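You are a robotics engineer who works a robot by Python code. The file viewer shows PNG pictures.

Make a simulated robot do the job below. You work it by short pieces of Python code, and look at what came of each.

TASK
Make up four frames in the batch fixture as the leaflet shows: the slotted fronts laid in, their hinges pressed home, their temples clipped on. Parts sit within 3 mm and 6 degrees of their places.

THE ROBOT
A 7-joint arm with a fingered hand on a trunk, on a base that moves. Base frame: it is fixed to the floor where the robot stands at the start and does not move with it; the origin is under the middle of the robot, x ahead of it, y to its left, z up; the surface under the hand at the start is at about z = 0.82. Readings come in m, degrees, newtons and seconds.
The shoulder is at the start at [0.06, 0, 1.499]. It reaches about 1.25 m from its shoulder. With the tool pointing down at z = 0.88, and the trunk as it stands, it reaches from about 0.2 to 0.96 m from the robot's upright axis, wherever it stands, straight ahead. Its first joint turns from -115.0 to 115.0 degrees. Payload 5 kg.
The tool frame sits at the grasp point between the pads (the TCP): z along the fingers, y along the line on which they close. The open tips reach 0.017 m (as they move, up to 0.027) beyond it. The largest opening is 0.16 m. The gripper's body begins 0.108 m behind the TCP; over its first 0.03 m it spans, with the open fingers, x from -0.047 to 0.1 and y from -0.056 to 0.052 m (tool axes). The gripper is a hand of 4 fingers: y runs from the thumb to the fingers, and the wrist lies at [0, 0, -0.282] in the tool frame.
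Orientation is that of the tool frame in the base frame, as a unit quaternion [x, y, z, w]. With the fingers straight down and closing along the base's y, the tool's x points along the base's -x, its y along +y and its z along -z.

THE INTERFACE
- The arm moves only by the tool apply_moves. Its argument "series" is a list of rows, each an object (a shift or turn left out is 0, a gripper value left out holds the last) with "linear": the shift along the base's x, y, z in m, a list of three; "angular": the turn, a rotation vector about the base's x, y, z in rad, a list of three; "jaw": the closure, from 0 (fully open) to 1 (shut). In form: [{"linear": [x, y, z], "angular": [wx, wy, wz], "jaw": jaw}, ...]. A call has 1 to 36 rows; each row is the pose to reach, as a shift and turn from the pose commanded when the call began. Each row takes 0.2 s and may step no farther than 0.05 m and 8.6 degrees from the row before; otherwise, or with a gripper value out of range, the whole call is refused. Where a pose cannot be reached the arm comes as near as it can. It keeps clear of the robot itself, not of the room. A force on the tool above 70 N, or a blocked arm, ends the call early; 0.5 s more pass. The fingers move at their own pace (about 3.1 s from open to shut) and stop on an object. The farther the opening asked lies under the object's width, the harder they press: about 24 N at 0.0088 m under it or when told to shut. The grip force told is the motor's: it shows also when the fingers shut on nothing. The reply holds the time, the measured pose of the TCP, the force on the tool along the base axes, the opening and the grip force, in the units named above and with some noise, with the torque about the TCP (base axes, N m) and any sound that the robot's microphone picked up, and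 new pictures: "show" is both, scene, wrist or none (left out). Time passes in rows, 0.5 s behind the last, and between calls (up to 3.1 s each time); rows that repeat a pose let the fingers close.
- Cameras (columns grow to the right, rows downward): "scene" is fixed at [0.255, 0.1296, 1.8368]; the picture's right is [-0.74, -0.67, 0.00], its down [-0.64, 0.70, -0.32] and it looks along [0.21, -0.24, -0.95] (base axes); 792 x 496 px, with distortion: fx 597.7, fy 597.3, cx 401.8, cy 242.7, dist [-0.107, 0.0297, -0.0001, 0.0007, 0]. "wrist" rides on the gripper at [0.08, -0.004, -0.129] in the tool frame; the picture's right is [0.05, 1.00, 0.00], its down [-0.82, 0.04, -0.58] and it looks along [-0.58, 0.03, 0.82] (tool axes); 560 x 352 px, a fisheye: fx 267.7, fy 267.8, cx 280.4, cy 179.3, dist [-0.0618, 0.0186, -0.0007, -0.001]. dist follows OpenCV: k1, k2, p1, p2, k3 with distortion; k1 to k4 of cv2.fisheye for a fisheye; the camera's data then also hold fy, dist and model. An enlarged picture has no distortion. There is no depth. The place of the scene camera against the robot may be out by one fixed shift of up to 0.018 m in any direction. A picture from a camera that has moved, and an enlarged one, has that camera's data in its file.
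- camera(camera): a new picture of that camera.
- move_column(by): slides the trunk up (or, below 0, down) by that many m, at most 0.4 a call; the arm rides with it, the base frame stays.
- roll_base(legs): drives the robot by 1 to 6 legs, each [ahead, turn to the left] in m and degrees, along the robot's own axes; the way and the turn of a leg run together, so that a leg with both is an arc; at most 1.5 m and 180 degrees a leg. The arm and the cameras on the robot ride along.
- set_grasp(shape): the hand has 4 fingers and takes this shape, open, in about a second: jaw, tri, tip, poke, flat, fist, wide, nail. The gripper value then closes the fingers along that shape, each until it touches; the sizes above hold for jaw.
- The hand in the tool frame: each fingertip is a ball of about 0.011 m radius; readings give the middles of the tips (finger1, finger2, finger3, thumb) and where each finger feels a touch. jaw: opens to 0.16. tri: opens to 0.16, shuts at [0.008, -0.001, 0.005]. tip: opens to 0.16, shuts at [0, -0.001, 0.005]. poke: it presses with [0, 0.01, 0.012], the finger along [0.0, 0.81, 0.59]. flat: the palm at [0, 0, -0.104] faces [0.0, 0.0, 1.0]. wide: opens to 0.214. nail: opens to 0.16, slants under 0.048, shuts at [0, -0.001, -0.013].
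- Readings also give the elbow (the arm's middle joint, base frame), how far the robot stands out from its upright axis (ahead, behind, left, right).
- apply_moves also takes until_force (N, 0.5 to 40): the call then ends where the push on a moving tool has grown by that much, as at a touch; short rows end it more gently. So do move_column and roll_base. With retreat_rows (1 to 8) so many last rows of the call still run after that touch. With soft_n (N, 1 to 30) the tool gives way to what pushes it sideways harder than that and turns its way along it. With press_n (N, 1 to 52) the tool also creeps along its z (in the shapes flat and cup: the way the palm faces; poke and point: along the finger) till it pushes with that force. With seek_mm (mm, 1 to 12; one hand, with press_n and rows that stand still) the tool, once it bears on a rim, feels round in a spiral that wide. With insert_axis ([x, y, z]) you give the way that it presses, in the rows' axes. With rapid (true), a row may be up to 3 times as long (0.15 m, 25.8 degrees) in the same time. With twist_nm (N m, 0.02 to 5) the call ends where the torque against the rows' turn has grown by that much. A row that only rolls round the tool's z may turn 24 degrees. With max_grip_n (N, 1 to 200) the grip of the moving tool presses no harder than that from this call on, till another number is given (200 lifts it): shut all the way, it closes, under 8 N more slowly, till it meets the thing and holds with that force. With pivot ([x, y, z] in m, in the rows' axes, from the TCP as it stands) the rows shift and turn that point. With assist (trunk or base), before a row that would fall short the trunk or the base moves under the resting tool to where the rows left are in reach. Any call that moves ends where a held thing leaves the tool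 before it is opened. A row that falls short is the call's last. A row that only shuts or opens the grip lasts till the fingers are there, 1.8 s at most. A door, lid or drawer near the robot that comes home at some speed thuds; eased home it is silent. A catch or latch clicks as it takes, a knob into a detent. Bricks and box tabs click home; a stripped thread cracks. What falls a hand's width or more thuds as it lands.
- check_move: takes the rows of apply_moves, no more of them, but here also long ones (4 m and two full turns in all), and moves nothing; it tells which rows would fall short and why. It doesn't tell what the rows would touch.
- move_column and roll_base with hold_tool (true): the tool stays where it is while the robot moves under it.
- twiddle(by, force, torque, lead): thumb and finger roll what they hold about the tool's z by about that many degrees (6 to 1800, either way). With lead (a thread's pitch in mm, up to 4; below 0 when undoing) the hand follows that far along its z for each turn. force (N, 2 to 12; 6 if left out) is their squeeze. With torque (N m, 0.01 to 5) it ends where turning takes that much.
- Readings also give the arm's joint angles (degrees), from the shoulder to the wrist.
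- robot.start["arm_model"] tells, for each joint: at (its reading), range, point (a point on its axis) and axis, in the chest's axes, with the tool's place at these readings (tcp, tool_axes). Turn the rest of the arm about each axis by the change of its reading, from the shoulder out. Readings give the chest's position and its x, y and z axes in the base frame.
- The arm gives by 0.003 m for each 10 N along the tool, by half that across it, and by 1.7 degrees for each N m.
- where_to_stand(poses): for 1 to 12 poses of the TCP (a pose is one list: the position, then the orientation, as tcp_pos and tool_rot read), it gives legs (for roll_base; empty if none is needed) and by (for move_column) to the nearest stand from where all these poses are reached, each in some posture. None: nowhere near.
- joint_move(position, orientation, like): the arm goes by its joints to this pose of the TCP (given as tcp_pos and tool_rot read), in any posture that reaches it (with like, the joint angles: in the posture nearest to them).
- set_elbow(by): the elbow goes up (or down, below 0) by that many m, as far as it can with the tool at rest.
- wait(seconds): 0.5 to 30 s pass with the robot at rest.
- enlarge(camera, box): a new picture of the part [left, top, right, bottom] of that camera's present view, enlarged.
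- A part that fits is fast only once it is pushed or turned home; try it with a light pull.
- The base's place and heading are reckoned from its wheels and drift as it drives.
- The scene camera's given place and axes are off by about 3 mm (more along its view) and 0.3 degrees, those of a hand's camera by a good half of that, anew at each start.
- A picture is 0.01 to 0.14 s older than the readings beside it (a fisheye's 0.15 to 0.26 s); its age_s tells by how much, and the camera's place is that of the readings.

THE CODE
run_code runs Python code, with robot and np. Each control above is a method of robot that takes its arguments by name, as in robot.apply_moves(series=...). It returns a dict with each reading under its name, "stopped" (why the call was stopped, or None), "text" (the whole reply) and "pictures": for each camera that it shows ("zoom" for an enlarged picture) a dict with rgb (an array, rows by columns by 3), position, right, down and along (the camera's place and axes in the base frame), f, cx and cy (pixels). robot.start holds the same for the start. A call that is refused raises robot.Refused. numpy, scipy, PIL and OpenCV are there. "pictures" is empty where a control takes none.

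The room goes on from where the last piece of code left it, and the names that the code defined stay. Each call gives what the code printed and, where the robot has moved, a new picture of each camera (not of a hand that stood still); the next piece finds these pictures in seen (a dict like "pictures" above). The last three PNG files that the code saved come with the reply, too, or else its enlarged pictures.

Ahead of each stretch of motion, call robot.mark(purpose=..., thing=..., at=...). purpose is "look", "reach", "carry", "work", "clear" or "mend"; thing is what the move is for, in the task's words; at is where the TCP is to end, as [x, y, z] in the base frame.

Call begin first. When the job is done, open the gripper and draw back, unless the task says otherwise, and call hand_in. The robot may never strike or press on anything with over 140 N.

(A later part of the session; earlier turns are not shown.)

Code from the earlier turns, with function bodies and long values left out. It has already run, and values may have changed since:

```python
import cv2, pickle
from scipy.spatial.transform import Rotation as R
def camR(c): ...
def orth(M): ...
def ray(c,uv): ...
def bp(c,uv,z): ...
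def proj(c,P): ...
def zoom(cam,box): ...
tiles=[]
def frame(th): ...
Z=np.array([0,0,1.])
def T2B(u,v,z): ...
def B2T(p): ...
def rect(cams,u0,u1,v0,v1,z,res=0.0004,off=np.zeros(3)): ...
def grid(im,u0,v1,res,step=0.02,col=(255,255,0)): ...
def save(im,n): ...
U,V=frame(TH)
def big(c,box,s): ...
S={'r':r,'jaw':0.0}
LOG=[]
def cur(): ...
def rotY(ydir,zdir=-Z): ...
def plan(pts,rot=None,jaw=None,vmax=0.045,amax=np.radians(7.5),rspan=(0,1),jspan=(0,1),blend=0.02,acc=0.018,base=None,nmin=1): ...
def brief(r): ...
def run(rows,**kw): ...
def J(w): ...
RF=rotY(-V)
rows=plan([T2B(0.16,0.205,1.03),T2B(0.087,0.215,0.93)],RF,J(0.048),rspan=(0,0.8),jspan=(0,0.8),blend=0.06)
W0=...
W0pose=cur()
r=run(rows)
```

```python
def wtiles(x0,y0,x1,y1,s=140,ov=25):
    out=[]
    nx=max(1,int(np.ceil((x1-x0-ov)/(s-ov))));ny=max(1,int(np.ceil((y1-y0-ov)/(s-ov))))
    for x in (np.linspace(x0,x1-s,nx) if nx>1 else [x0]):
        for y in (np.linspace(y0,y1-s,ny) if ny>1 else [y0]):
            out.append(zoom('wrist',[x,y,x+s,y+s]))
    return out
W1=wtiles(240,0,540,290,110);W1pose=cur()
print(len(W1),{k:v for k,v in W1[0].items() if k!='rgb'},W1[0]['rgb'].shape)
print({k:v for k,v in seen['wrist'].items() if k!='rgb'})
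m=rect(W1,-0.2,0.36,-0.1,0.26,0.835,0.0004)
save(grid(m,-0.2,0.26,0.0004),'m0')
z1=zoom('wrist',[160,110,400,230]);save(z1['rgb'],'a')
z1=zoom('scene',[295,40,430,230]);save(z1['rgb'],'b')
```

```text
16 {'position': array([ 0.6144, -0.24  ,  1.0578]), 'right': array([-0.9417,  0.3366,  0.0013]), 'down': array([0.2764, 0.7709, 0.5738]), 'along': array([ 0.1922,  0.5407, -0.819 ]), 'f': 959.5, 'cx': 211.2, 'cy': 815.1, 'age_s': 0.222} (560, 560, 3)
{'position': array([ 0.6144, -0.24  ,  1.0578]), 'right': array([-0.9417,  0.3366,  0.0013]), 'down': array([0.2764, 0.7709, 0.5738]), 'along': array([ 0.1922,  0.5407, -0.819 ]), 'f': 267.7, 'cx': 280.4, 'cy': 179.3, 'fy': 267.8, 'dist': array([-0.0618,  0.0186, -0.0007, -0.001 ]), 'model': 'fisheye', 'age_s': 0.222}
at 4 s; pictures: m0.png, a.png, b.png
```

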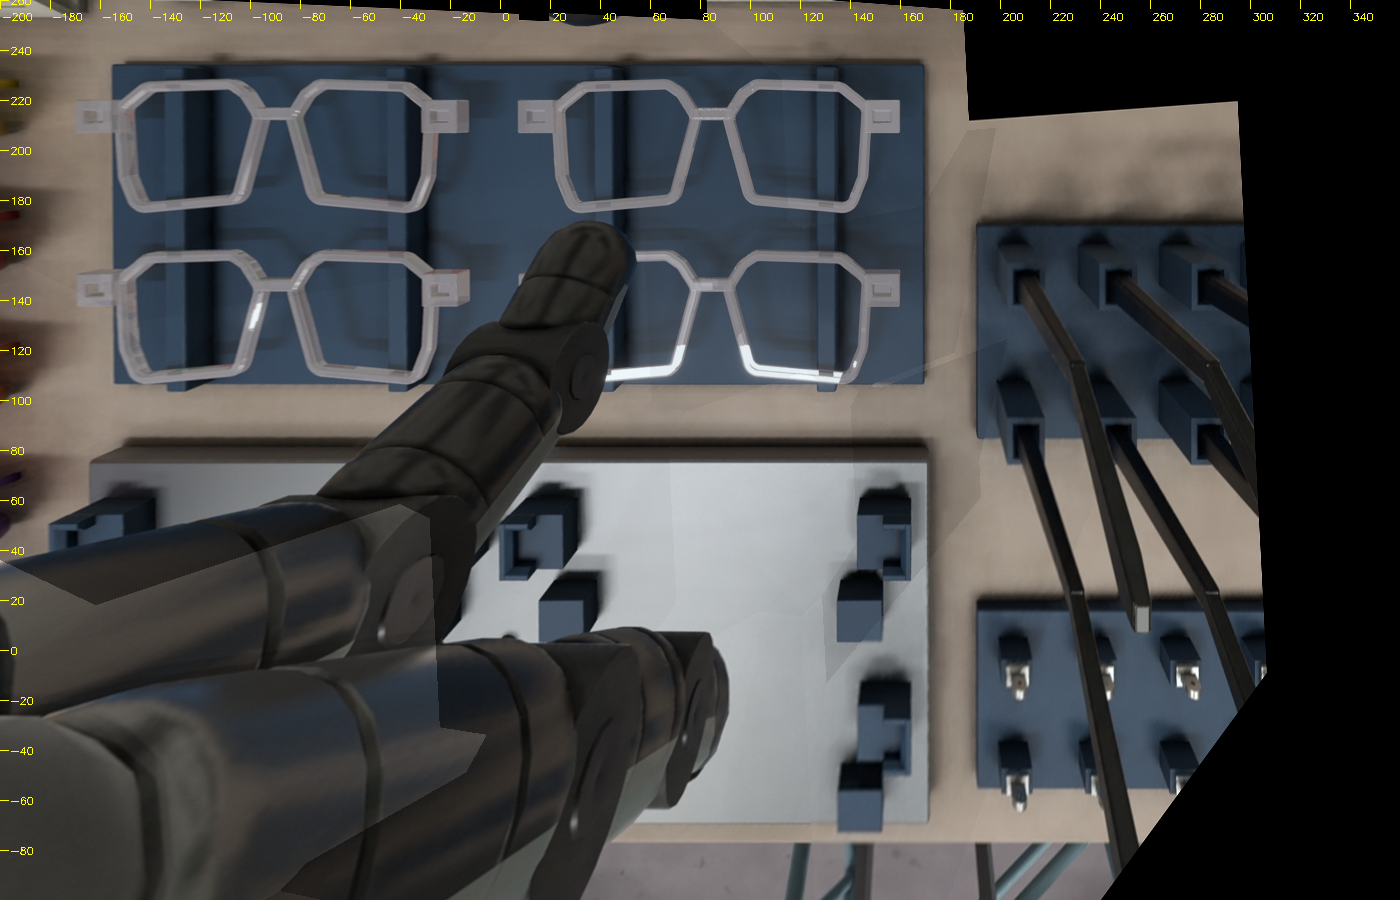

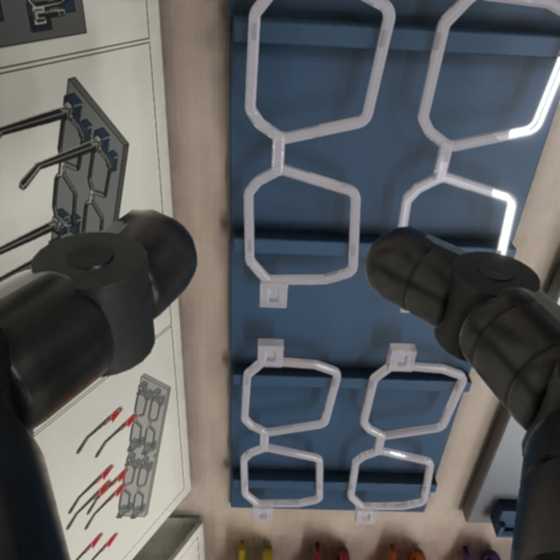

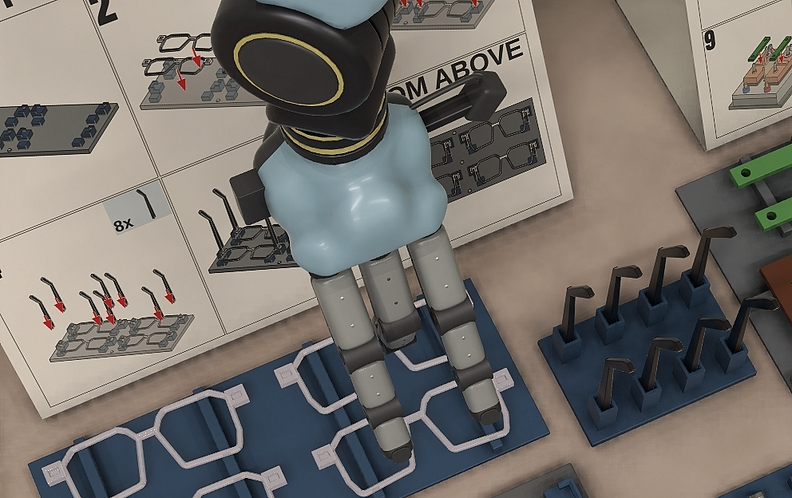

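```python
def crop(cams,u,v,z,half=15,res=0.1,gam=1.0,step=5,stretch=False):
    u0,u1,v0,v1=(u-half)/1000,(u+half)/1000-1e-9,(v-half)/1000+1e-9,(v+half)/1000
    im=rect(cams,u0,u1,v0,v1,z/1000,res/1000)
    if stretch:
        lo,hi=np.percentile(im,0.5),np.percentile(im,99.8);im=np.clip((im.astype(float)-lo)/(hi-lo+1e-6)*255,0,255).astype(np.uint8)
    if gam!=1: im=((im/255.)**gam*255).astype(np.uint8)
    n=int(round(2*half/res));im=np.ascontiguousarray(im[:n,:n])
    return grid(im,u0,v1,res/1000,step/1000)
def sheet(rows): return np.vstack([np.hstack([np.pad(c,((0,2),(0,2),(0,0))) for c in r]) for r in rows])
fe=[(155,215),(15,215),(155,145),(-20,215)]
save(sheet([[crop(c,u,v,841) for u,v in fe] for c in (tiles,W1)]),'a')
fe=[(145,15),(145,-60),(155,50),(25,15)]
save(sheet([[crop(c,u,v,841,gam=0.7) for u,v in fe] for c in (tiles,W1)]),'b')
fe=[(170,235),(170,105),(170,75),(-170,230)]
save(sheet([[crop(c,u,v,825,gam=0.7) for u,v in fe] for c in (tiles,W1)]),'c')
```

```text
at 4 s; pictures: a.png, b.png, c.png
```

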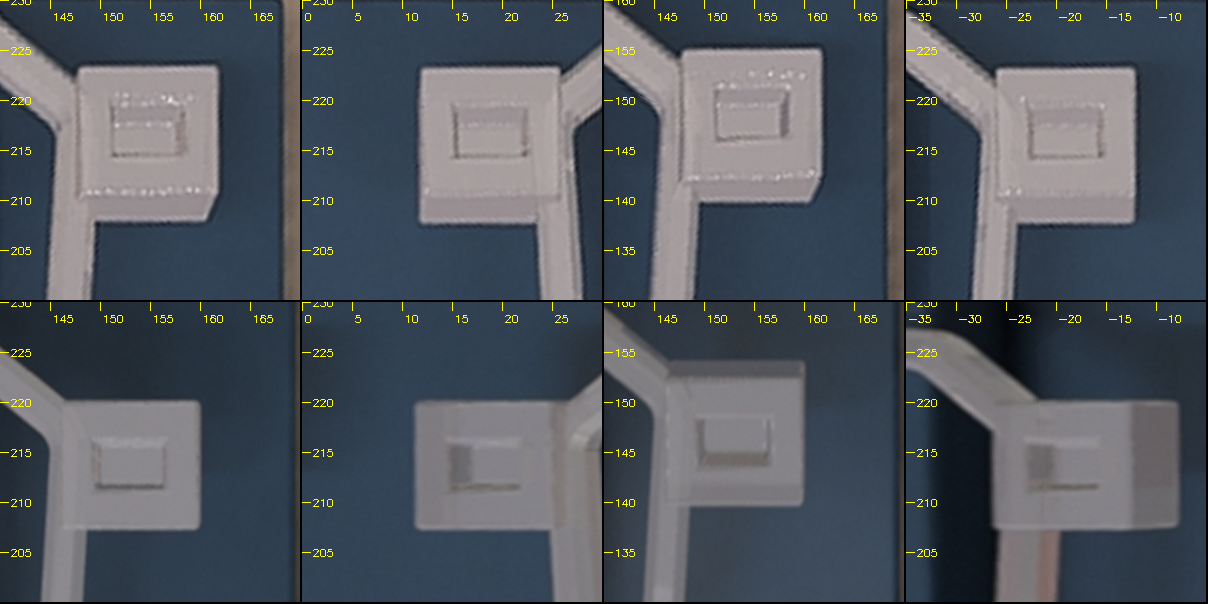

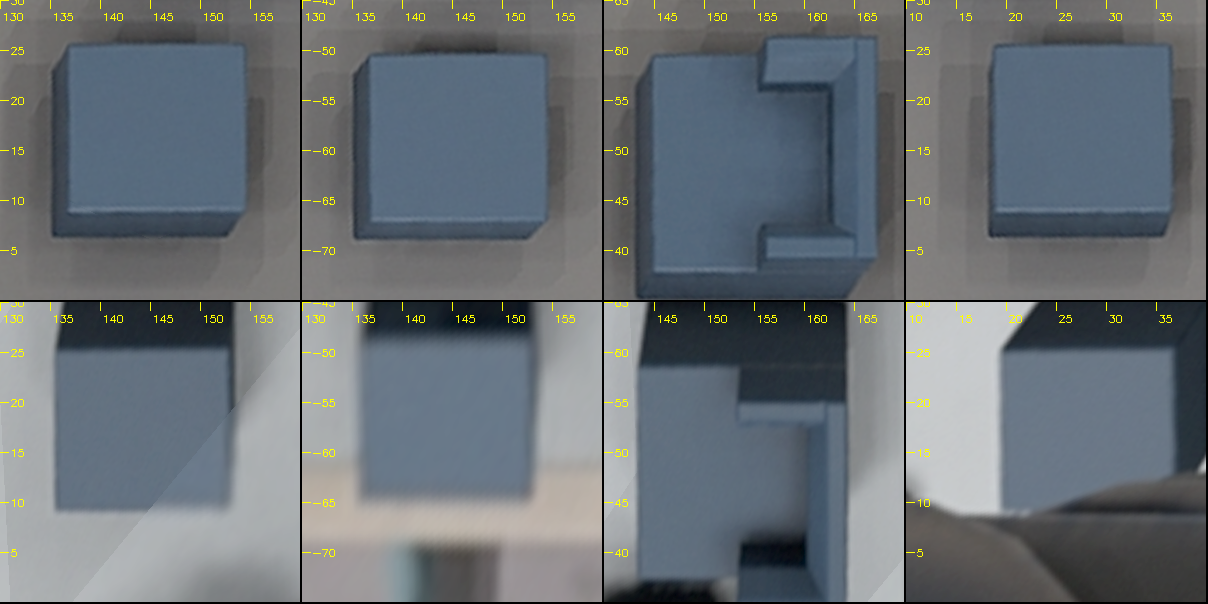

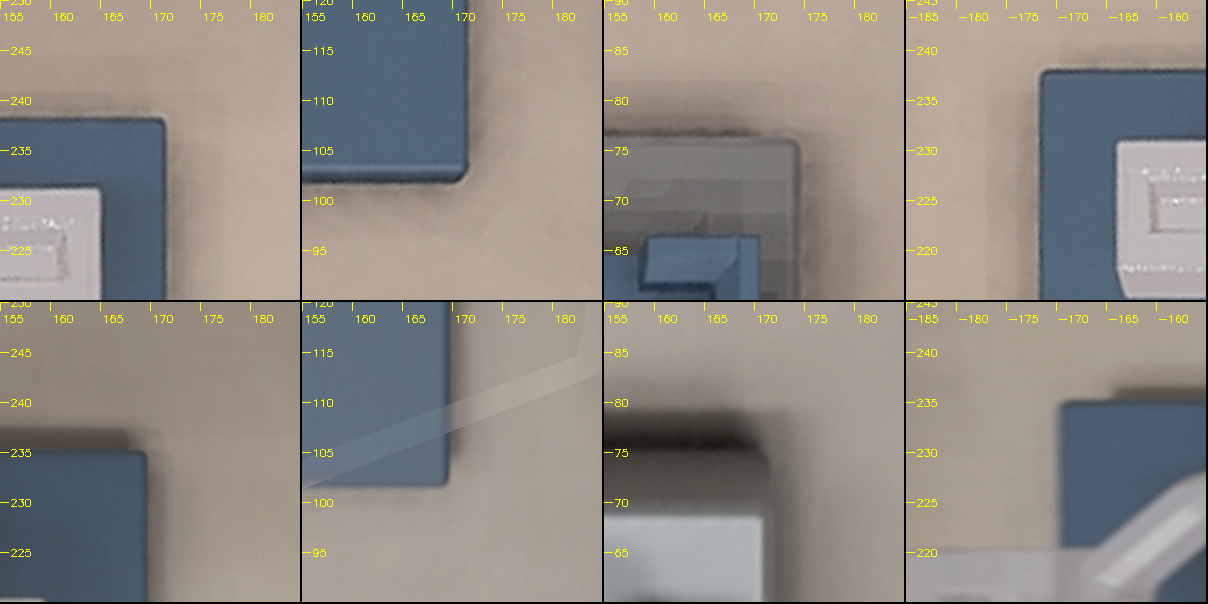

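```python
def ballov(c,r,rad=0.011,idx=(1,3)):
    p,Rt=np.array(r['tcp_pos']),R.from_quat(r['tool_rot']);im=c['rgb'].copy()
    for i in idx:
        b=p+Rt.apply(r['fingertips'][i]);d=b-c['position'];L=np.linalg.norm(d);d/=L
        e1=np.cross(d,[0.3,0.5,0.1]);e1/=np.linalg.norm(e1);e2=np.cross(d,e1);al=np.arcsin(rad/L)
        t=np.linspace(0,2*np.pi,60);P=c['position']+(np.cos(al)*d+np.sin(al)*(np.outer(np.cos(t),e1)+np.outer(np.sin(t),e2)))*0.1
        for q in proj(c,P): cv2.circle(im,(int(round(q[0])),int(round(q[1]))),1,(255,0,0),-1)
    return im
zt=zoom('wrist',[175,115,265,205]);zf=zoom('wrist',[300,120,390,210])
save(np.hstack([ballov(zt,S['r']),ballov(zf,S['r'])]),'a')
fe=[(145,15,840),(145,-60,840),(192,8,822),(325,8,822)]
save(sheet([[crop(c,u,v,z,gam=0.7) for u,v,z in fe] for c in (tiles,W0,W1)]),'b')
fe=[(192,-65,822),(325,-65,822),(172,-72,832),(172,72,832)]
save(sheet([[crop(c,u,v,z,gam=0.7) for u,v,z in fe] for c in (tiles,W0,W1)]),'c')
```

```text
at 4 s; pictures: a.png, b.png, c.png
```

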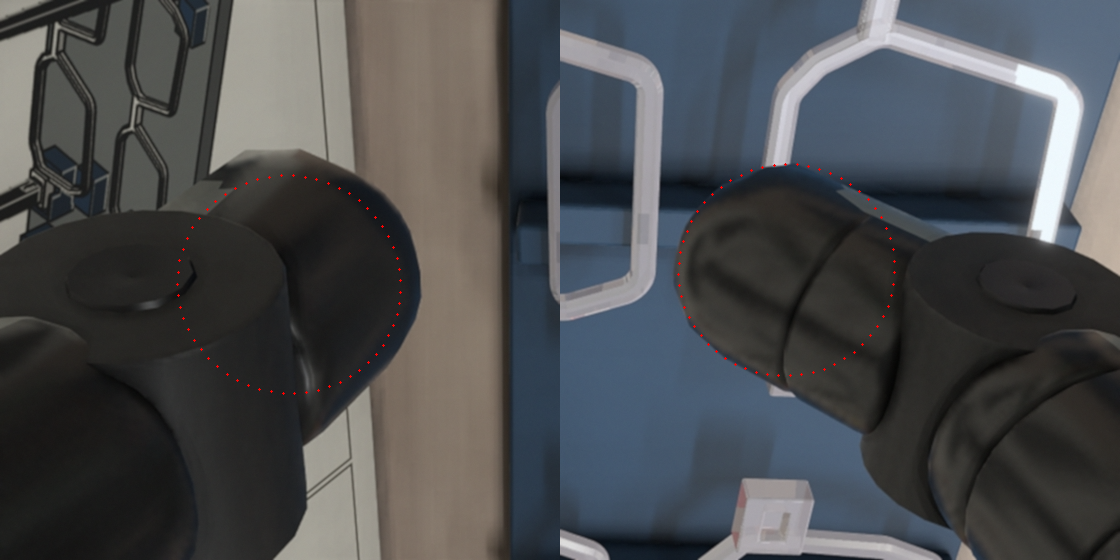

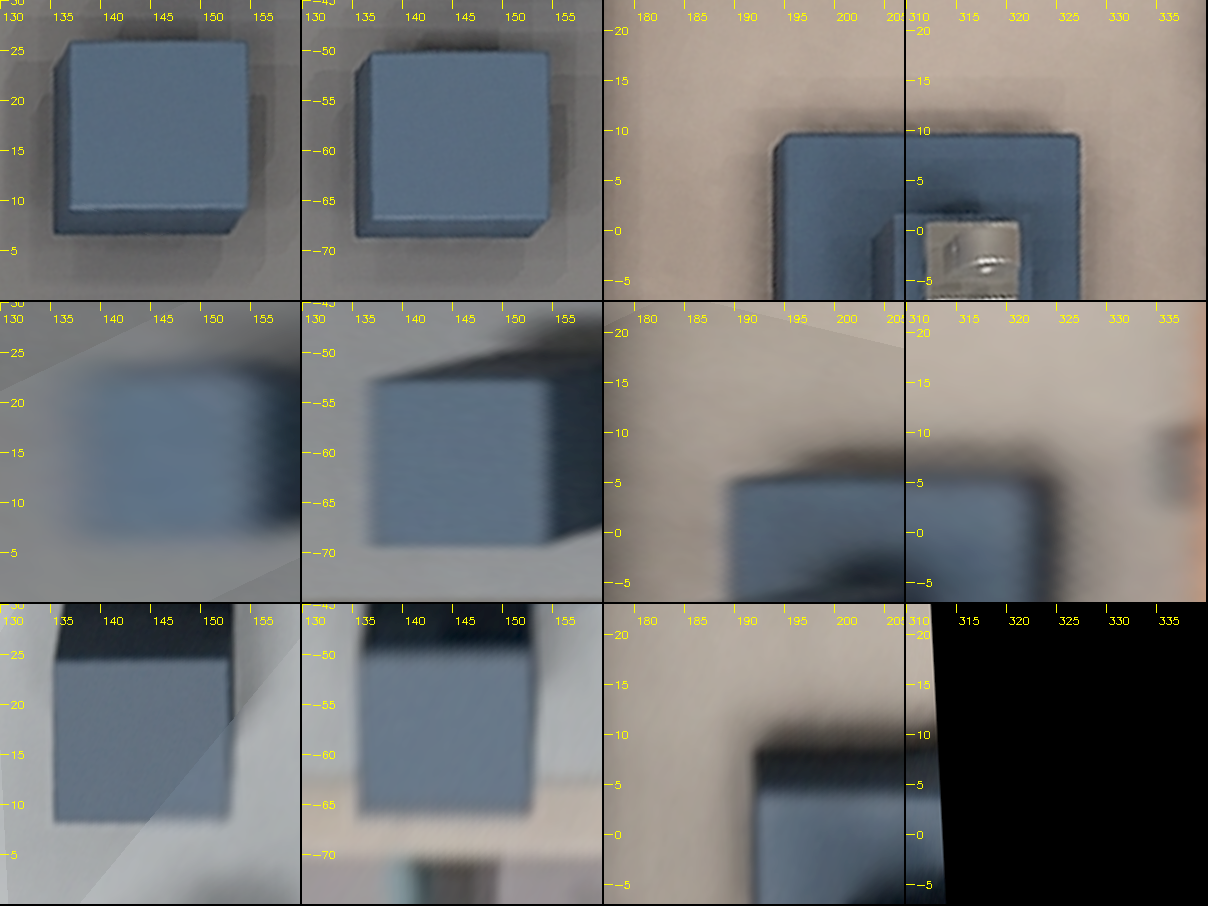

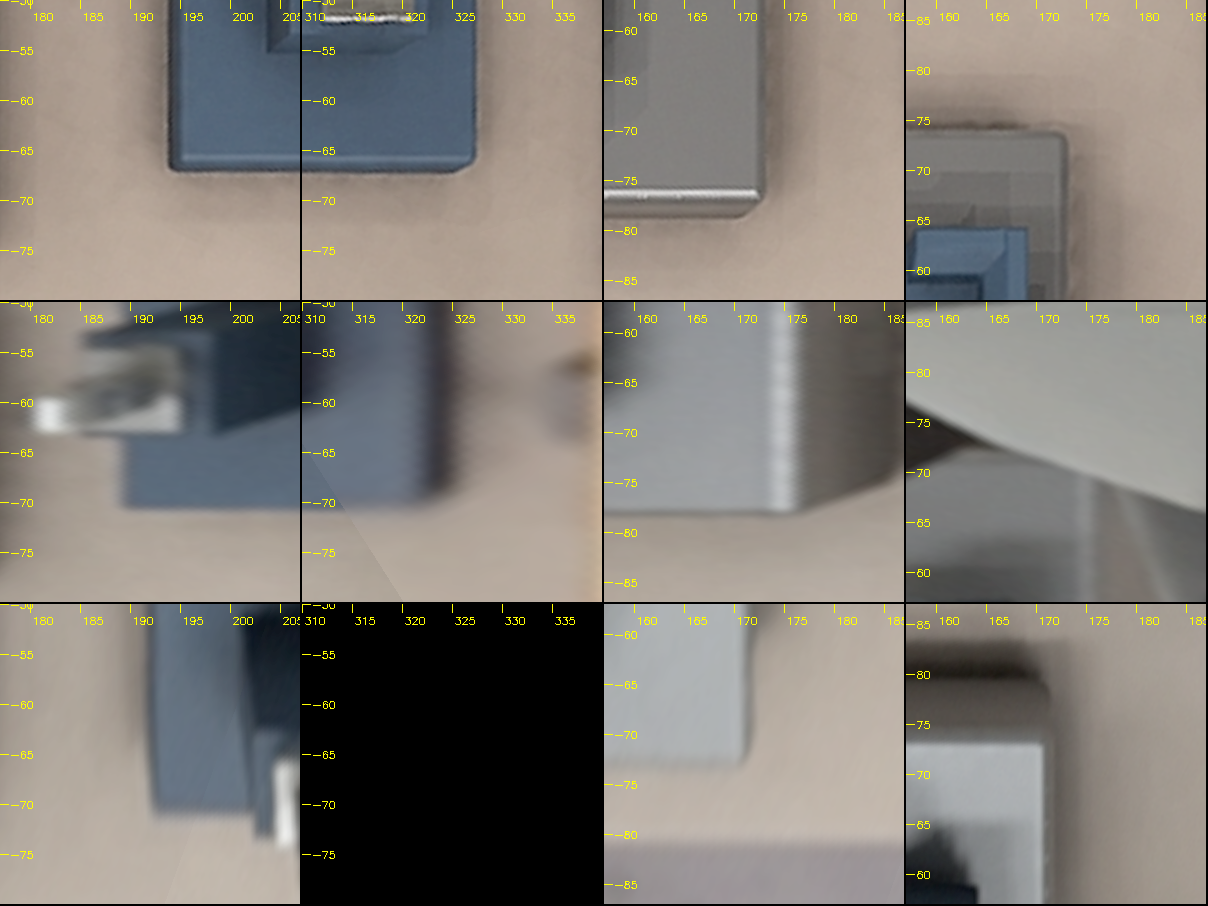

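```python
from scipy.optimize import least_squares
VIEWS={'S':dict(c=tiles[0],pose=None),'W0':dict(c=W0[0],pose=W0pose),'W1':dict(c=W1[0],pose=W1pose)}
OBS=[] # name, view, apparent point (base), sigma mm
def ob(n,z,sig=0.2,**kw):
    for k,uv in kw.items():
        s=sig*(3 if k=='W0' else 1)
        OBS.append((n,k,T2B(uv[0]/1000,uv[1]/1000,z/1000),s))
ob('BRr_f',841,S=(161.9,223.4),W1=(160.0,220.1));ob('BRr_n',841,S=(161.9,210.9),W1=(160.0,207.3))
ob('BRl_f',841,S=(11.8,223.3),W1=(11.3,220.1))
ob('NRr_f',841,S=(161.8,155.2),W1=(160.0,152.5));ob('NRr_n',841,S=(161.8,142.6),W1=(160.0,139.7))
ob('BLr_fi',841,S=(-26.0,223.2),W1=(-26.3,220.1))
ob('padBRr',841,S=(145.7,17.3),W1=(144.3,17.2));ob('padNRr',841,S=(145.65,-58.65),W1=(144.5,-56.75));ob('padNRr',840,W0=(145.75,-61.0))
ob('padBRl',841,S=(27.75,25.5),W1=(28.25,25.3))
ob('trFR',825,S=(171.6,238.2),W1=(169.7,235.2));ob('trNR',825,S=(171.6,103.2),W1=(169.7,101.6));ob('trFL',825,sig=0.3,S=(-171.6,238.0),W1=(-169.7,235.0))
ob('hFL',822,sig=0.3,S=(194.8,9.7),W0=(189.4,5.1),W1=(192.1,4.3));ob('hNL',822,sig=0.3,S=(194.7,-65.8),W0=(189.2,-70.6),W1=(192.2,-71.0))
ob('fNR',832,sig=0.3,S=(173.1,-76.6),W0=(176.1,-78.1),W1=(171.4,-73.4));ob('fFR',832,sig=0.3,S=(173.2,74.0),W1=(171.0,73.2))
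CAL={'w':np.zeros(6),'s':np.zeros(6)}
def corr(view,x_w,x_s,x_v=None):
    c=view['c'];p=np.array(c['position'],float)
    if view['pose'] is None: dp=x_s[:3];dR=R.from_rotvec(x_s[3:])
    else:
        Rt=view['pose'][1];dp=Rt.apply(x_w[:3]);dR=R.from_rotvec(Rt.apply(x_w[3:]))
        if x_v is not None: dp=dp+x_v[:3];dR=R.from_rotvec(x_v[3:])*dR
    return p,p+dp,dR
EXTRA=[]
def BA(verbose=True):
    names=sorted({o[0] for o in OBS});vs=[k for k in VIEWS if k!='S']
    X0={n:np.mean([o[2] for o in OBS if o[0]==n],0) for n in names}
    def unpack(x):
        xw=x[:6]*1e-3;xs=x[6:12]*1e-3;xv={k:x[12+6*i:18+6*i]*1e-3 for i,k in enumerate(vs)};o=12+6*len(vs)
        return xw,xs,xv,{n:X0[n]+x[o+3*i:o+3*i+3]*1e-3 for i,n in enumerate(names)}
    def f(x):
        xw,xs,xv,X=unpack(x);res=[]
        cc={k:corr(v,xw,xs,xv.get(k)) for k,v in VIEWS.items()};cc={k:(a,b,c.as_matrix()) for k,(a,b,c) in cc.items()}
        for n,k,P,s in OBS:
            p,p2,dR=cc[k];d=dR@(P-p);t=(X[n][2]-p2[2])/d[2];res+=list(((p2+t*d-X[n])[:2])*1000/s)
        res+=list(x[:3]/1.5)+list(x[3:6]/2.5)+list(x[6:9]/8)+list(x[9:12]/5)
        for k in vs: res+=list(xv[k][:3]*1000/0.15)+list(xv[k][3:]*1000/0.4)
        for e in EXTRA: res+=list(np.atleast_1d(e(xw,xs,X)))
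        return np.array(res)
    s=least_squares(f,np.zeros(12+6*len(vs)+3*len(names)));xw,xs,xv,X=unpack(s.x)
    sd=np.sqrt(np.diag(np.linalg.inv(s.jac.T@s.jac)));CAL['w']=xw;CAL['s']=xs
    print('cost',round(2*s.cost,1),'nobs',2*len(OBS),'wrist',s.x[:6].round(2),sd[:6].round(2),'scene',s.x[6:12].round(2),sd[6:12].round(2))
    o=12+6*len(vs)
    if verbose:
        for i,n in enumerate(names): print(n,(B2T(X[n])*1000).round(2),sd[o+3*i:o+3*i+3].round(2),[ (k,np.round(s.fun[2*j:2*j+2]*sg,2).tolist()) for j,(nn,k,P,sg) in enumerate(OBS) if nn==n])
    return X
X=BA()
```

```text
cost 5.6 nobs 72 wrist [-0.57 -0.43 -0.11  0.56  0.01  0.58] [1.05 1.37 1.48 2.   2.21 1.95] scene [-3.32  1.28 -3.2   1.71 -2.3  -0.26] [3.68 3.86 4.34 3.53 3.29 2.06]
BLr_fi [-28.29 220.7  839.48] [1.6  1.15 2.08] [('S', [-0.08, -0.01]), ('W1', [0.08, 0.01])]
BRl_f [  9.5  220.74 839.38] [1.54 1.08 2.07] [('S', [-0.02, -0.0]), ('W1', [0.02, 0.0])]
BRr_f [159.4  220.66 839.27] [1.33 1.14 2.21] [('S', [-0.01, -0.01]), ('W1', [0.01, 0.01])]
BRr_n [159.33 207.82 839.95] [1.28 1.11 2.16] [('S', [0.05, 0.05]), ('W1', [-0.05, -0.05])]
NRr_f [159.31 152.5  839.24] [1.1  1.   2.09] [('S', [0.02, 0.02]), ('W1', [-0.02, -0.02])]
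NRr_n [159.27 139.74 839.63] [1.06 0.97 2.08] [('S', [0.05, 0.06]), ('W1', [-0.05, -0.06])]
fFR [170.62  71.81 829.08] [0.93 0.89 2.16] [('S', [-0.12, -0.18]), ('W1', [0.12, 0.18])]
fNR [170.88 -78.57 827.53] [1.01 0.7  2.25] [('S', [-0.02, -0.09]), ('W0', [-0.19, -0.2]), ('W1', [0.04, 0.11])]
hFL [191.32   6.25 823.51] [0.9  0.82 2.19] [('S', [0.03, -0.04]), ('W0', [0.0, -0.5]), ('W1', [-0.03, 0.1])]
hNL [191.29 -68.84 823.3 ] [1.   0.73 2.25] [('S', [0.03, 0.02]), ('W0', [-0.16, 0.03]), ('W1', [-0.01, -0.03])]
padBRl [ 25.56  23.34 838.04] [0.95 0.9  2.17] [('S', [0.1, 0.07]), ('W1', [-0.1, -0.07])]
padBRr [143.33  15.07 838.11] [0.88 0.76 2.13] [('S', [-0.01, -0.01]), ('W1', [0.01, 0.01])]
padNRr [143.37 -60.71 837.45] [0.95 0.69 2.21] [('S', [-0.04, 0.01]), ('W1', [0.02, -0.06]), ('W0', [0.15, 0.39])]
trFL [-173.88  236.01  822.63] [1.96 1.61 2.27] [('S', [0.08, -0.01]), ('W1', [-0.08, 0.01])]
trFR [169.22 235.94 822.33] [1.38 1.21 2.42] [('S', [-0.03, -0.03]), ('W1', [0.03, 0.03])]
trNR [169.13 100.85 822.47] [0.96 0.93 2.16] [('S', [-0.02, -0.02]), ('W1', [0.02, 0.02])]
at 4 s; pictures: none, as the robot has not moved
```

```python
GROUPS=[['BLr_fi','BRl_f','BRr_f','BRr_n','NRr_f','NRr_n'],['padBRl','padBRr','padNRr'],['trFL','trFR','trNR','hFL','hNL'],['fFR','fNR']]
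def e_level(xw,xs,X):
    out=[]
    for g in GROUPS:
        zz=np.array([X[n][2] for n in g if n in X]);out+=list((zz-zz.mean())*1000/0.3)
    return out
CAMT=np.array([0.08,-0.004,-0.129])
def e_ball(xw,xs,X):
    d=np.array([0,0,0.005])-CAMT;e=xw[:3]+np.cross(xw[3:],d);d/=np.linalg.norm(d)
    return (e-d*(e@d))*1000/0.4
EXTRA[:]=[e_level,e_ball]
X=BA()
def fix(cams,pose=None):
    out=[]
    for c in cams:
        p,p2,dR=corr(dict(c=c,pose=pose),CAL['w'],CAL['s']);d=dict(c);d['position']=p2
        for k in ('right','down','along'): d[k]=dR.apply(c[k])
        out.append(d)
    return out
TS=fix(tiles)
a=crop(TS,84,200,838,half=35,res=0.1);b=crop(fix(W1,W1pose),84,200,838,half=35,res=0.1);save(np.hstack([a,b]),'a')
```

```text
cost 18.7 nobs 72 wrist [-0.17  0.06  0.38  0.1  -0.88  1.06] [0.71 0.43 1.15 1.54 1.47 1.67] scene [-3.88  1.23 -6.37  0.92 -3.47 -0.78] [3.27 2.63 3.16 2.37 2.88 1.84]
BLr_fi [-27.52 220.18 839.8 ] [0.59 0.94 1.45] [('S', [-0.08, -0.01]), ('W1', [0.08, 0.01])]
BRl_f [ 10.18 220.19 839.75] [0.57 0.86 1.44] [('S', [-0.01, 0.02]), ('W1', [0.01, -0.02])]
BRr_f [159.61 220.02 839.76] [0.54 0.7  1.47] [('S', [-0.03, 0.0]), ('W1', [0.03, -0.0])]
BRr_n [159.58 207.33 839.93] [0.52 0.69 1.46] [('S', [0.12, -0.04]), ('W1', [-0.12, 0.04])]
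NRr_f [159.49 152.09 839.68] [0.47 0.63 1.45] [('S', [-0.04, 0.06]), ('W1', [0.04, -0.06])]
NRr_n [159.46 139.38 839.82] [0.47 0.62 1.45] [('S', [0.06, 0.04]), ('W1', [-0.06, -0.04])]
fFR [170.8   71.52 828.69] [0.57 0.6  1.52] [('S', [0.14, -0.36]), ('W1', [-0.14, 0.36])]
fNR [170.87 -78.24 828.07] [0.89 0.55 1.54] [('S', [-0.15, 0.03]), ('W0', [-0.39, -0.45]), ('W1', [0.19, 0.02])]
hFL [191.35   6.15 823.53] [0.7  0.57 1.52] [('S', [0.14, -0.13]), ('W0', [0.22, -0.17]), ('W1', [-0.17, 0.15])]
hNL [191.25 -68.74 823.46] [0.88 0.55 1.53] [('S', [0.12, -0.01]), ('W0', [-0.12, 0.18]), ('W1', [-0.1, -0.01])]
padBRl [ 26.02  23.28 838.28] [0.58 0.74 1.52] [('S', [0.12, 0.02]), ('W1', [-0.12, -0.02])]
padBRr [143.48  14.99 838.26] [0.64 0.55 1.49] [('S', [0.04, -0.03]), ('W1', [-0.04, 0.03])]
padNRr [143.47 -60.5  837.82] [0.83 0.53 1.52] [('S', [-0.09, 0.08]), ('W1', [0.08, -0.12]), ('W0', [0.08, 0.38])]
trFL [-172.61  235.46  823.23] [0.79 1.36 1.53] [('S', [0.06, 0.05]), ('W1', [-0.06, -0.05])]
trFR [169.37 235.15 823.23] [0.58 0.74 1.54] [('S', [-0.08, 0.02]), ('W1', [0.08, -0.02])]
trNR [169.22 100.61 823.06] [0.5  0.6  1.51] [('S', [-0.12, 0.04]), ('W1', [0.12, -0.04])]
at 4 s; pictures: a.png
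```

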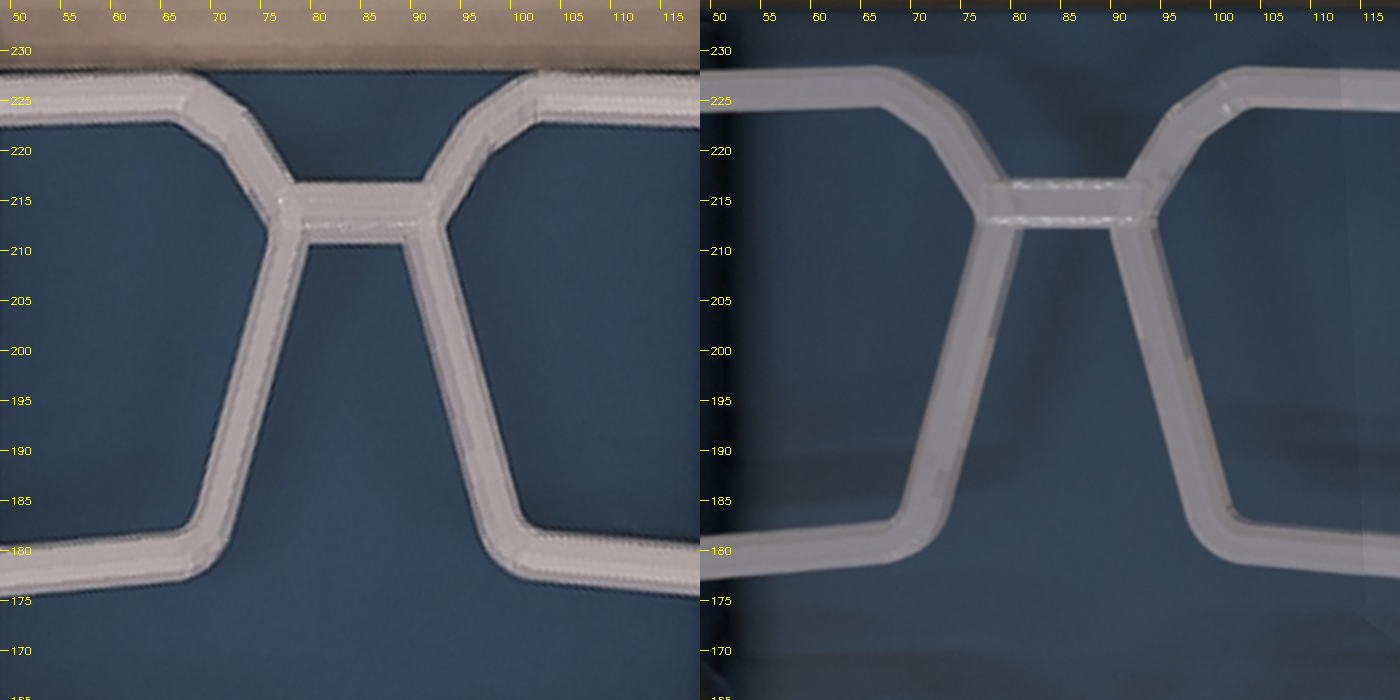

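```python
def TB(u,v,z): return T2B(u/1000,v/1000,z/1000)
r=run(plan([TB(84.9,208.2,862)],RF,J(0.038)))
W2=wtiles(200,0,530,290,110);W2pose=cur()
print(r['fingertips'])
W2c=fix(W2,W2pose)
fe=[(153,214,840),(17,214,840),(153,146,840),(-20,214,840)]
a=sheet([[crop(c,u,v,z,stretch=True) for u,v,z in fe] for c in (TS,W2c)]);save(a,'a')
fe=[(143,15,838),(169,235,823),(169,100,823),(171,72,828)]
a=sheet([[crop(c,u,v,z,stretch=True) for u,v,z in fe] for c in (TS,W2c)]);save(a,'b')
```

```text
t=5.5 uvz=[ 83.3 209.3 863.3] rot=[0.19 0.29 0.12] F(uvz)=[0.9 0.5 0.1] w=39.4 g=0.1 stop=None
   | joints allow a turn about the tool's z of: [360.0, -60.0]
[[0.0307, 0.1247, -0.0155], [0.0008, 0.0284, 0.0061], [-0.0305, 0.1246, -0.0145], [-0.0004, -0.0314, 0.0042]]
at 6 s; pictures: scene, wrist, a.png, b.png
```

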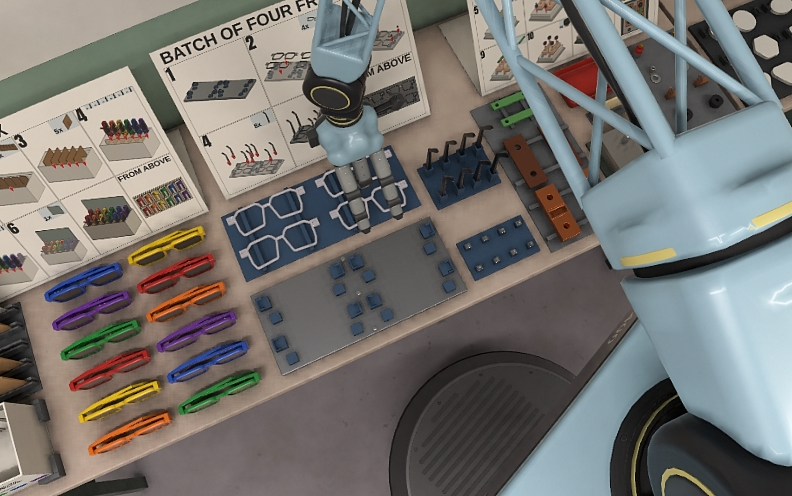

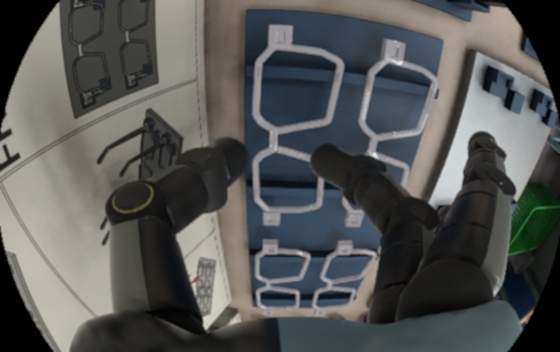

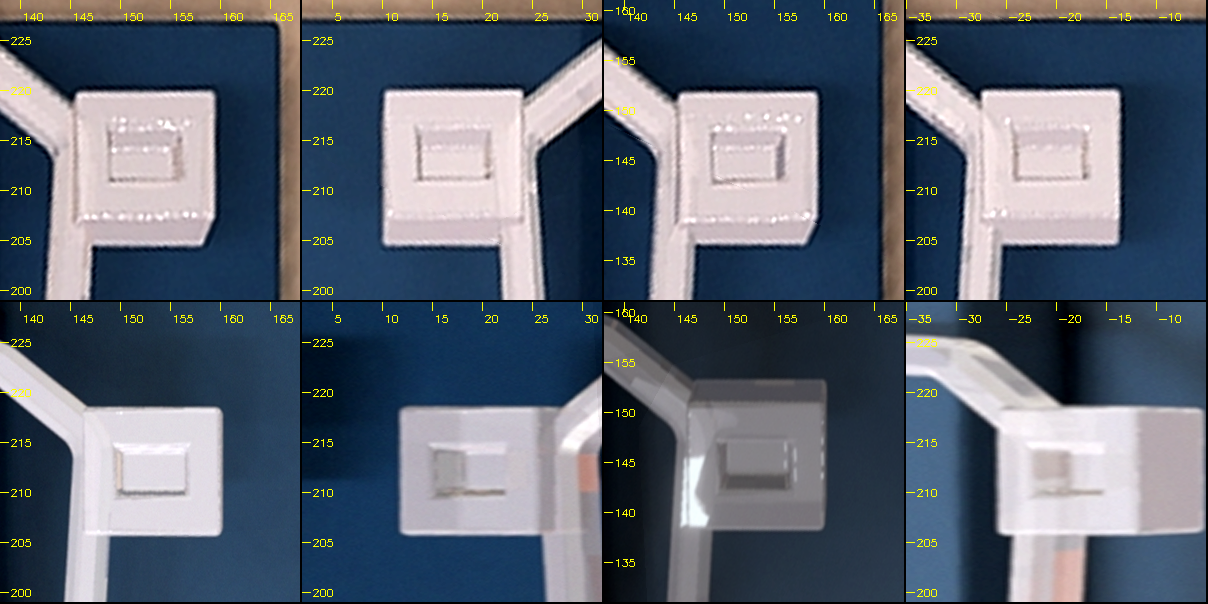

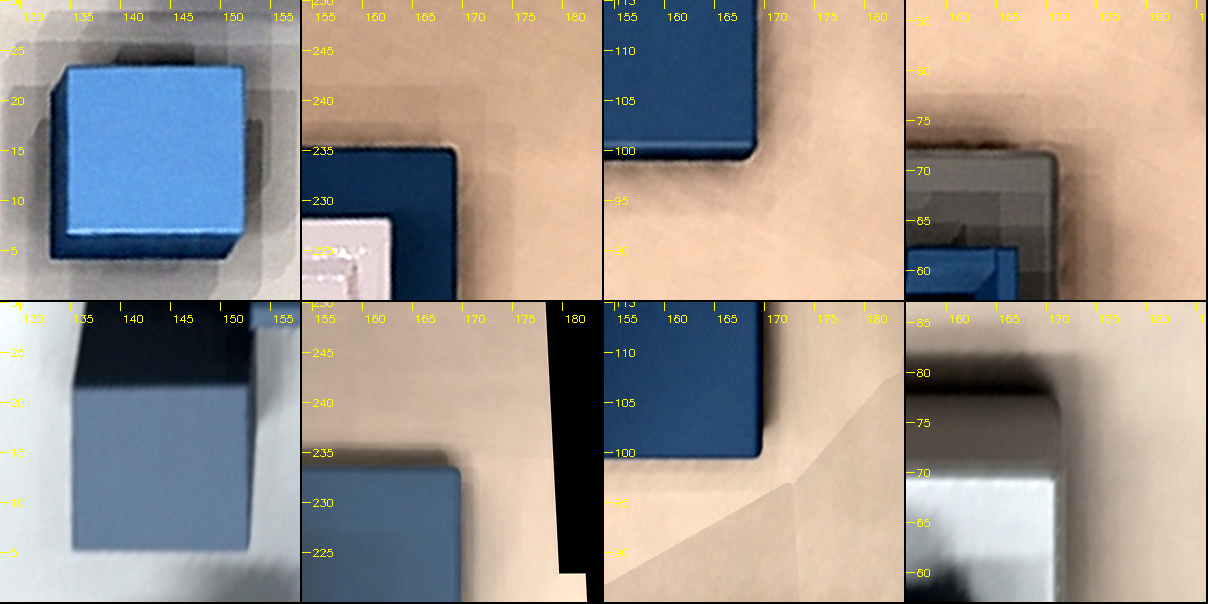

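```python
def rest(s=0.5):
    r=robot.wait(seconds=s);S['r']=r;LOG.append(r);brief(r);return r
print(S['r']['joint angles'],S['r']['chest position'],W2[0]['position'])
r=rest(0.6)
print(r['joint angles'],r['chest position'])
W3=wtiles(200,0,530,290,110);W3pose=cur();print(W3[0]['position'],W3[0]['age_s'])
W3c=fix(W3,W3pose)
fe=[(153,214,840),(17,214,840),(153,146,840),(-20,214,840)]
a=sheet([[crop(c,u,v,z,stretch=True) for u,v,z in fe] for c in (W2c,W3c)]);save(a,'a')
```

```text
[24.6, 74.7, 10.6, 98.0, -53.5, 12.4, -126.4] [0.0004, 0.0016, 1.4988] [ 0.6099 -0.2373  0.9908]
t=6.1 uvz=[ 83.5 209.2 863.4] rot=[ 0.22  0.13 -0.04] F(uvz)=[-0.2  0.3 -0.8] w=38.0 g=0.1 stop=None
   | mean force: [0.11, -0.2, 0.05]
[24.6, 74.6, 10.5, 98.1, -53.5, 12.3, -126.3] [0.0006, 0.0014, 1.4988]
[ 0.6098 -0.2375  0.9909] 0.222
at 6 s; pictures: scene, wrist, a.png
```

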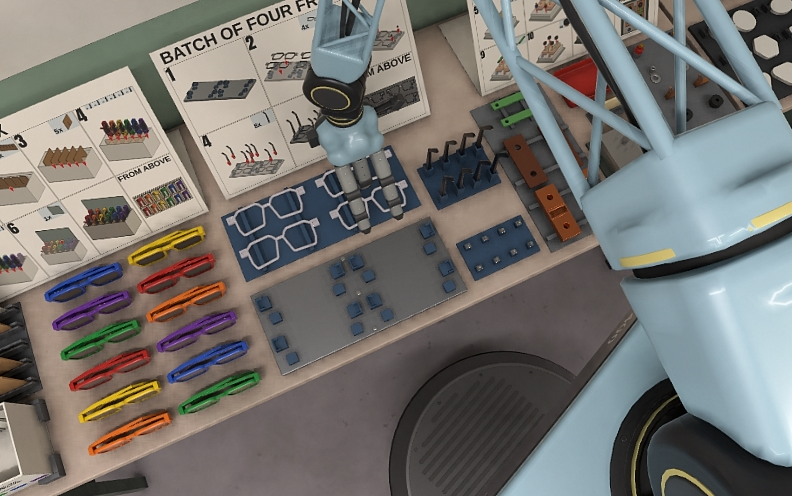

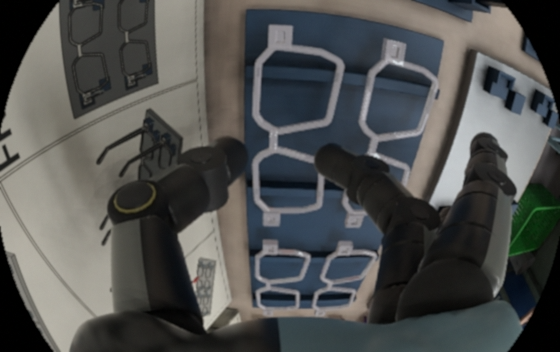

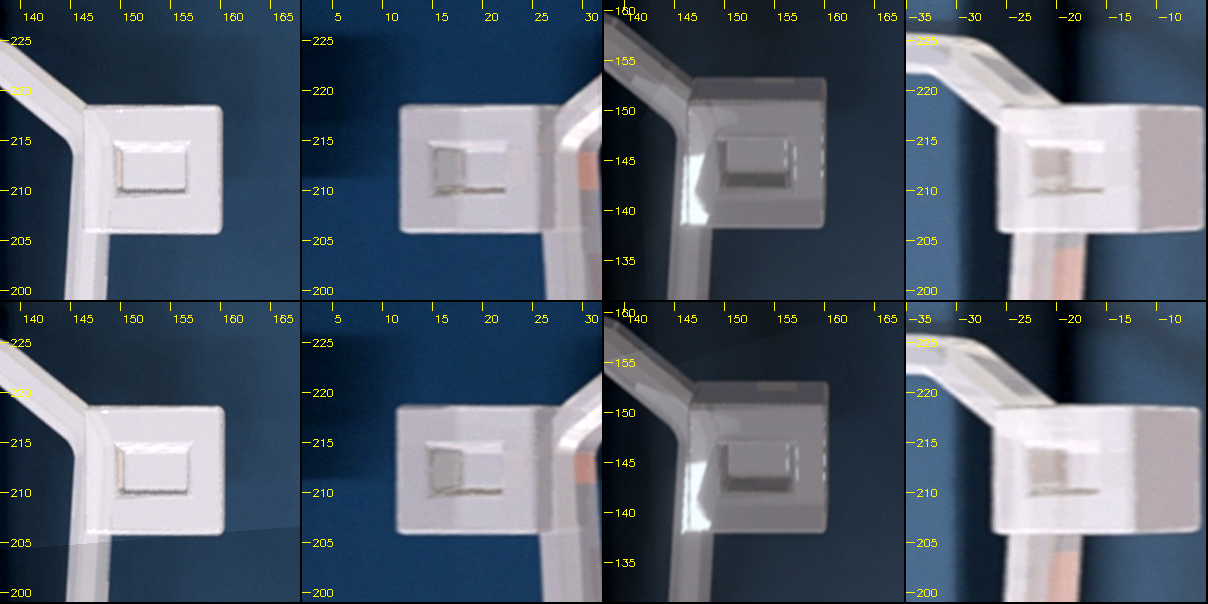

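```python
def obc(n,z,k,uv,sig=0.15):
    p,p2,dR=corr(VIEWS[k],CAL['w'],CAL['s']);P=TB(uv[0],uv[1],z)
    OBS.append((n,k,p+dR.inv().apply(P-p2),sig))
VIEWS['W2']=dict(c=W2[0],pose=W2pose);VIEWS['W3']=dict(c=W3[0],pose=W3pose)
for n,uv in dict(BRr_f=(160.4,218.6),BRr_n=(160.4,205.8),BRl_f=(11.5,218.7),NRr_f=(160.4,150.8),NRr_n=(160.4,137.8),BLr_fi=(-26.3,218.7)).items(): obc(n,840,'W3',uv)
for n,uv in dict(BRr_f=(160.2,218.5),BRr_n=(160.2,205.7),BRl_f=(11.8,218.6),NRr_f=(160.2,151.0),NRr_n=(160.2,138.2),BLr_fi=(-25.8,218.6)).items(): obc(n,840,'W2',uv)
obc('padBRr',838,'W2',(144.1,13.45),.25);obc('trFR',823,'W2',(169.8,233.5),.25);obc('trNR',823,'W2',(169.9,99.4),.25);obc('fFR',828,'W2',(171.3,69.5),.3)
VSIG={'W1':(1.5,2.0),'W0':(0.8,1.0),'W2':(0.4,1.0)}
def BA(verbose=True):
    names=sorted({o[0] for o in OBS});vs=[k for k in VIEWS if k!='S']
    X0={n:np.mean([o[2] for o in OBS if o[0]==n],0) for n in names}
    def unpack(x):
        xw=x[:6]*1e-3;xs=x[6:12]*1e-3;xv={k:x[12+6*i:18+6*i]*1e-3 for i,k in enumerate(vs)};o=12+6*len(vs)
        return xw,xs,xv,{n:X0[n]+x[o+3*i:o+3*i+3]*1e-3 for i,n in enumerate(names)}
    def f(x):
        xw,xs,xv,X=unpack(x);res=[]
        cc={k:corr(v,xw,xs,xv.get(k)) for k,v in VIEWS.items()};cc={k:(a,b,c.as_matrix()) for k,(a,b,c) in cc.items()}
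        for n,k,P,s in OBS:
            p,p2,dR=cc[k];d=dR@(P-p);t=(X[n][2]-p2[2])/d[2];res+=list(((p2+t*d-X[n])[:2])*1000/s)
        res+=list(x[:3]/1.5)+list(x[3:6]/2.5)+list(x[6:9]/8)+list(x[9:12]/5)
        for k in vs:
            a,b=VSIG.get(k,(0.3,0.8));res+=list(xv[k][:3]*1000/a)+list(xv[k][3:]*1000/b)
        for e in EXTRA: res+=list(np.atleast_1d(e(xw,xs,X)))
        return np.array(res)
    s=least_squares(f,np.zeros(12+6*len(vs)+3*len(names)));xw,xs,xv,X=unpack(s.x)
    sd=np.sqrt(np.diag(np.linalg.inv(s.jac.T@s.jac)));CAL['w']=xw;CAL['s']=xs
    print('cost',round(2*s.cost,1),'nobs',2*len(OBS),'wrist',s.x[:6].round(2),sd[:6].round(2),'scene',s.x[6:12].round(2),sd[6:12].round(2))
    for k in vs: print(k,np.round([xv[k][:3]@U*1e3,xv[k][:3]@V*1e3,xv[k][2]*1e3],2),np.round([xv[k][3:]@U*1e3,xv[k][3:]@V*1e3,xv[k][5]*1e3],2))
    o=12+6*len(vs)
    if verbose:
        for i,n in enumerate(names): print(n,(B2T(X[n])*1000).round(2),sd[o+3*i:o+3*i+3].round(2),[ (k,np.round(s.fun[2*j:2*j+2]*sg,2).tolist()) for j,(nn,k,P,sg) in enumerate(OBS) if nn==n])
    return X
X=BA();TS=fix(tiles)
```

```text
cost 24.3 nobs 104 wrist [ 0.27 -0.04 -0.12  0.4  -1.23 -0.33] [0.78 0.45 1.21 1.59 1.53 1.91] scene [-5.13 -0.47 -6.84  1.14 -3.    0.65] [3.45 2.8  4.17 2.26 2.84 2.1 ]
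W0 [ 0.13 -0.14 -0.21] [-0.05 -0.27  0.11]
W1 [ 0.76 -1.13 -0.35] [-1.71  0.23  0.01]
W2 [0.11 0.07 0.38] [ 0.11  0.11 -0.12]
W3 [-0.11  0.03 -0.16] [0.13 0.12 0.02]
BLr_fi [-26.2  218.62 840.31] [0.65 1.09 1.41] [('S', [-0.09, -0.01]), ('W1', [0.07, 0.02]), ('W3', [0.02, 0.01]), ('W2', [-0.01, -0.02])]
BRl_f [ 11.49 218.68 840.19] [0.62 0.98 1.4 ] [('S', [0.01, 0.03]), ('W1', [0.02, 0.04]), ('W3', [-0.0, -0.03]), ('W2', [-0.01, -0.0])]
BRr_f [160.67 218.75 840.26] [0.56 0.75 1.43] [('S', [-0.08, -0.02]), ('W1', [-0.03, -0.02]), ('W3', [0.05, 0.01]), ('W2', [0.01, 0.02])]
BRr_n [160.68 205.98 840.48] [0.54 0.74 1.42] [('S', [0.15, -0.06]), ('W1', [-0.07, -0.0]), ('W3', [0.02, 0.0]), ('W2', [-0.06, 0.03])]
NRr_f [160.72 150.9  840.14] [0.55 0.72 1.41] [('S', [-0.04, 0.08]), ('W1', [0.0, 0.0]), ('W3', [0.0, -0.02]), ('W2', [0.02, -0.02])]
NRr_n [160.73 138.13 840.38] [0.57 0.72 1.4 ] [('S', [0.11, 0.08]), ('W1', [0.01, -0.01]), ('W3', [-0.11, 0.01]), ('W2', [0.04, -0.05])]
fFR [172.03  70.38 829.46] [0.75 0.73 1.46] [('S', [0.1, -0.38]), ('W1', [-0.06, 0.27]), ('W2', [-0.03, 0.12])]
fNR [172.37 -79.2  828.85] [1.27 0.81 1.48] [('S', [-0.14, 0.03]), ('W0', [-0.33, -0.57]), ('W1', [0.18, 0.03])]
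hFL [192.69   5.12 824.21] [0.98 0.76 1.47] [('S', [0.14, -0.14]), ('W0', [0.29, -0.1]), ('W1', [-0.17, 0.15])]
hNL [192.72 -69.71 824.18] [1.24 0.8  1.48] [('S', [0.15, -0.03]), ('W0', [-0.03, 0.15]), ('W1', [-0.15, 0.01])]
padBRl [ 27.56  21.99 839.  ] [0.8  1.   1.45] [('S', [0.11, 0.02]), ('W1', [-0.11, -0.02])]
padBRr [144.88  13.89 838.97] [0.9  0.75 1.43] [('S', [0.02, -0.03]), ('W1', [-0.01, 0.01]), ('W2', [-0.02, 0.03])]
padNRr [144.98 -61.52 838.57] [1.18 0.81 1.46] [('S', [-0.08, 0.08]), ('W1', [0.07, -0.11]), ('W0', [0.13, 0.27])]
trFL [-171.09  233.62  823.86] [0.93 1.62 1.48] [('S', [0.05, 0.07]), ('W1', [-0.05, -0.07])]
trFR [170.37 233.77 823.9 ] [0.6  0.79 1.49] [('S', [-0.1, -0.01]), ('W1', [0.08, -0.07]), ('W2', [0.03, 0.12])]
trNR [170.48  99.47 823.66] [0.65 0.72 1.46] [('S', [-0.14, 0.05]), ('W1', [0.11, -0.01]), ('W2', [0.04, -0.06])]
at 6 s; pictures: none, as the robot has not moved
```

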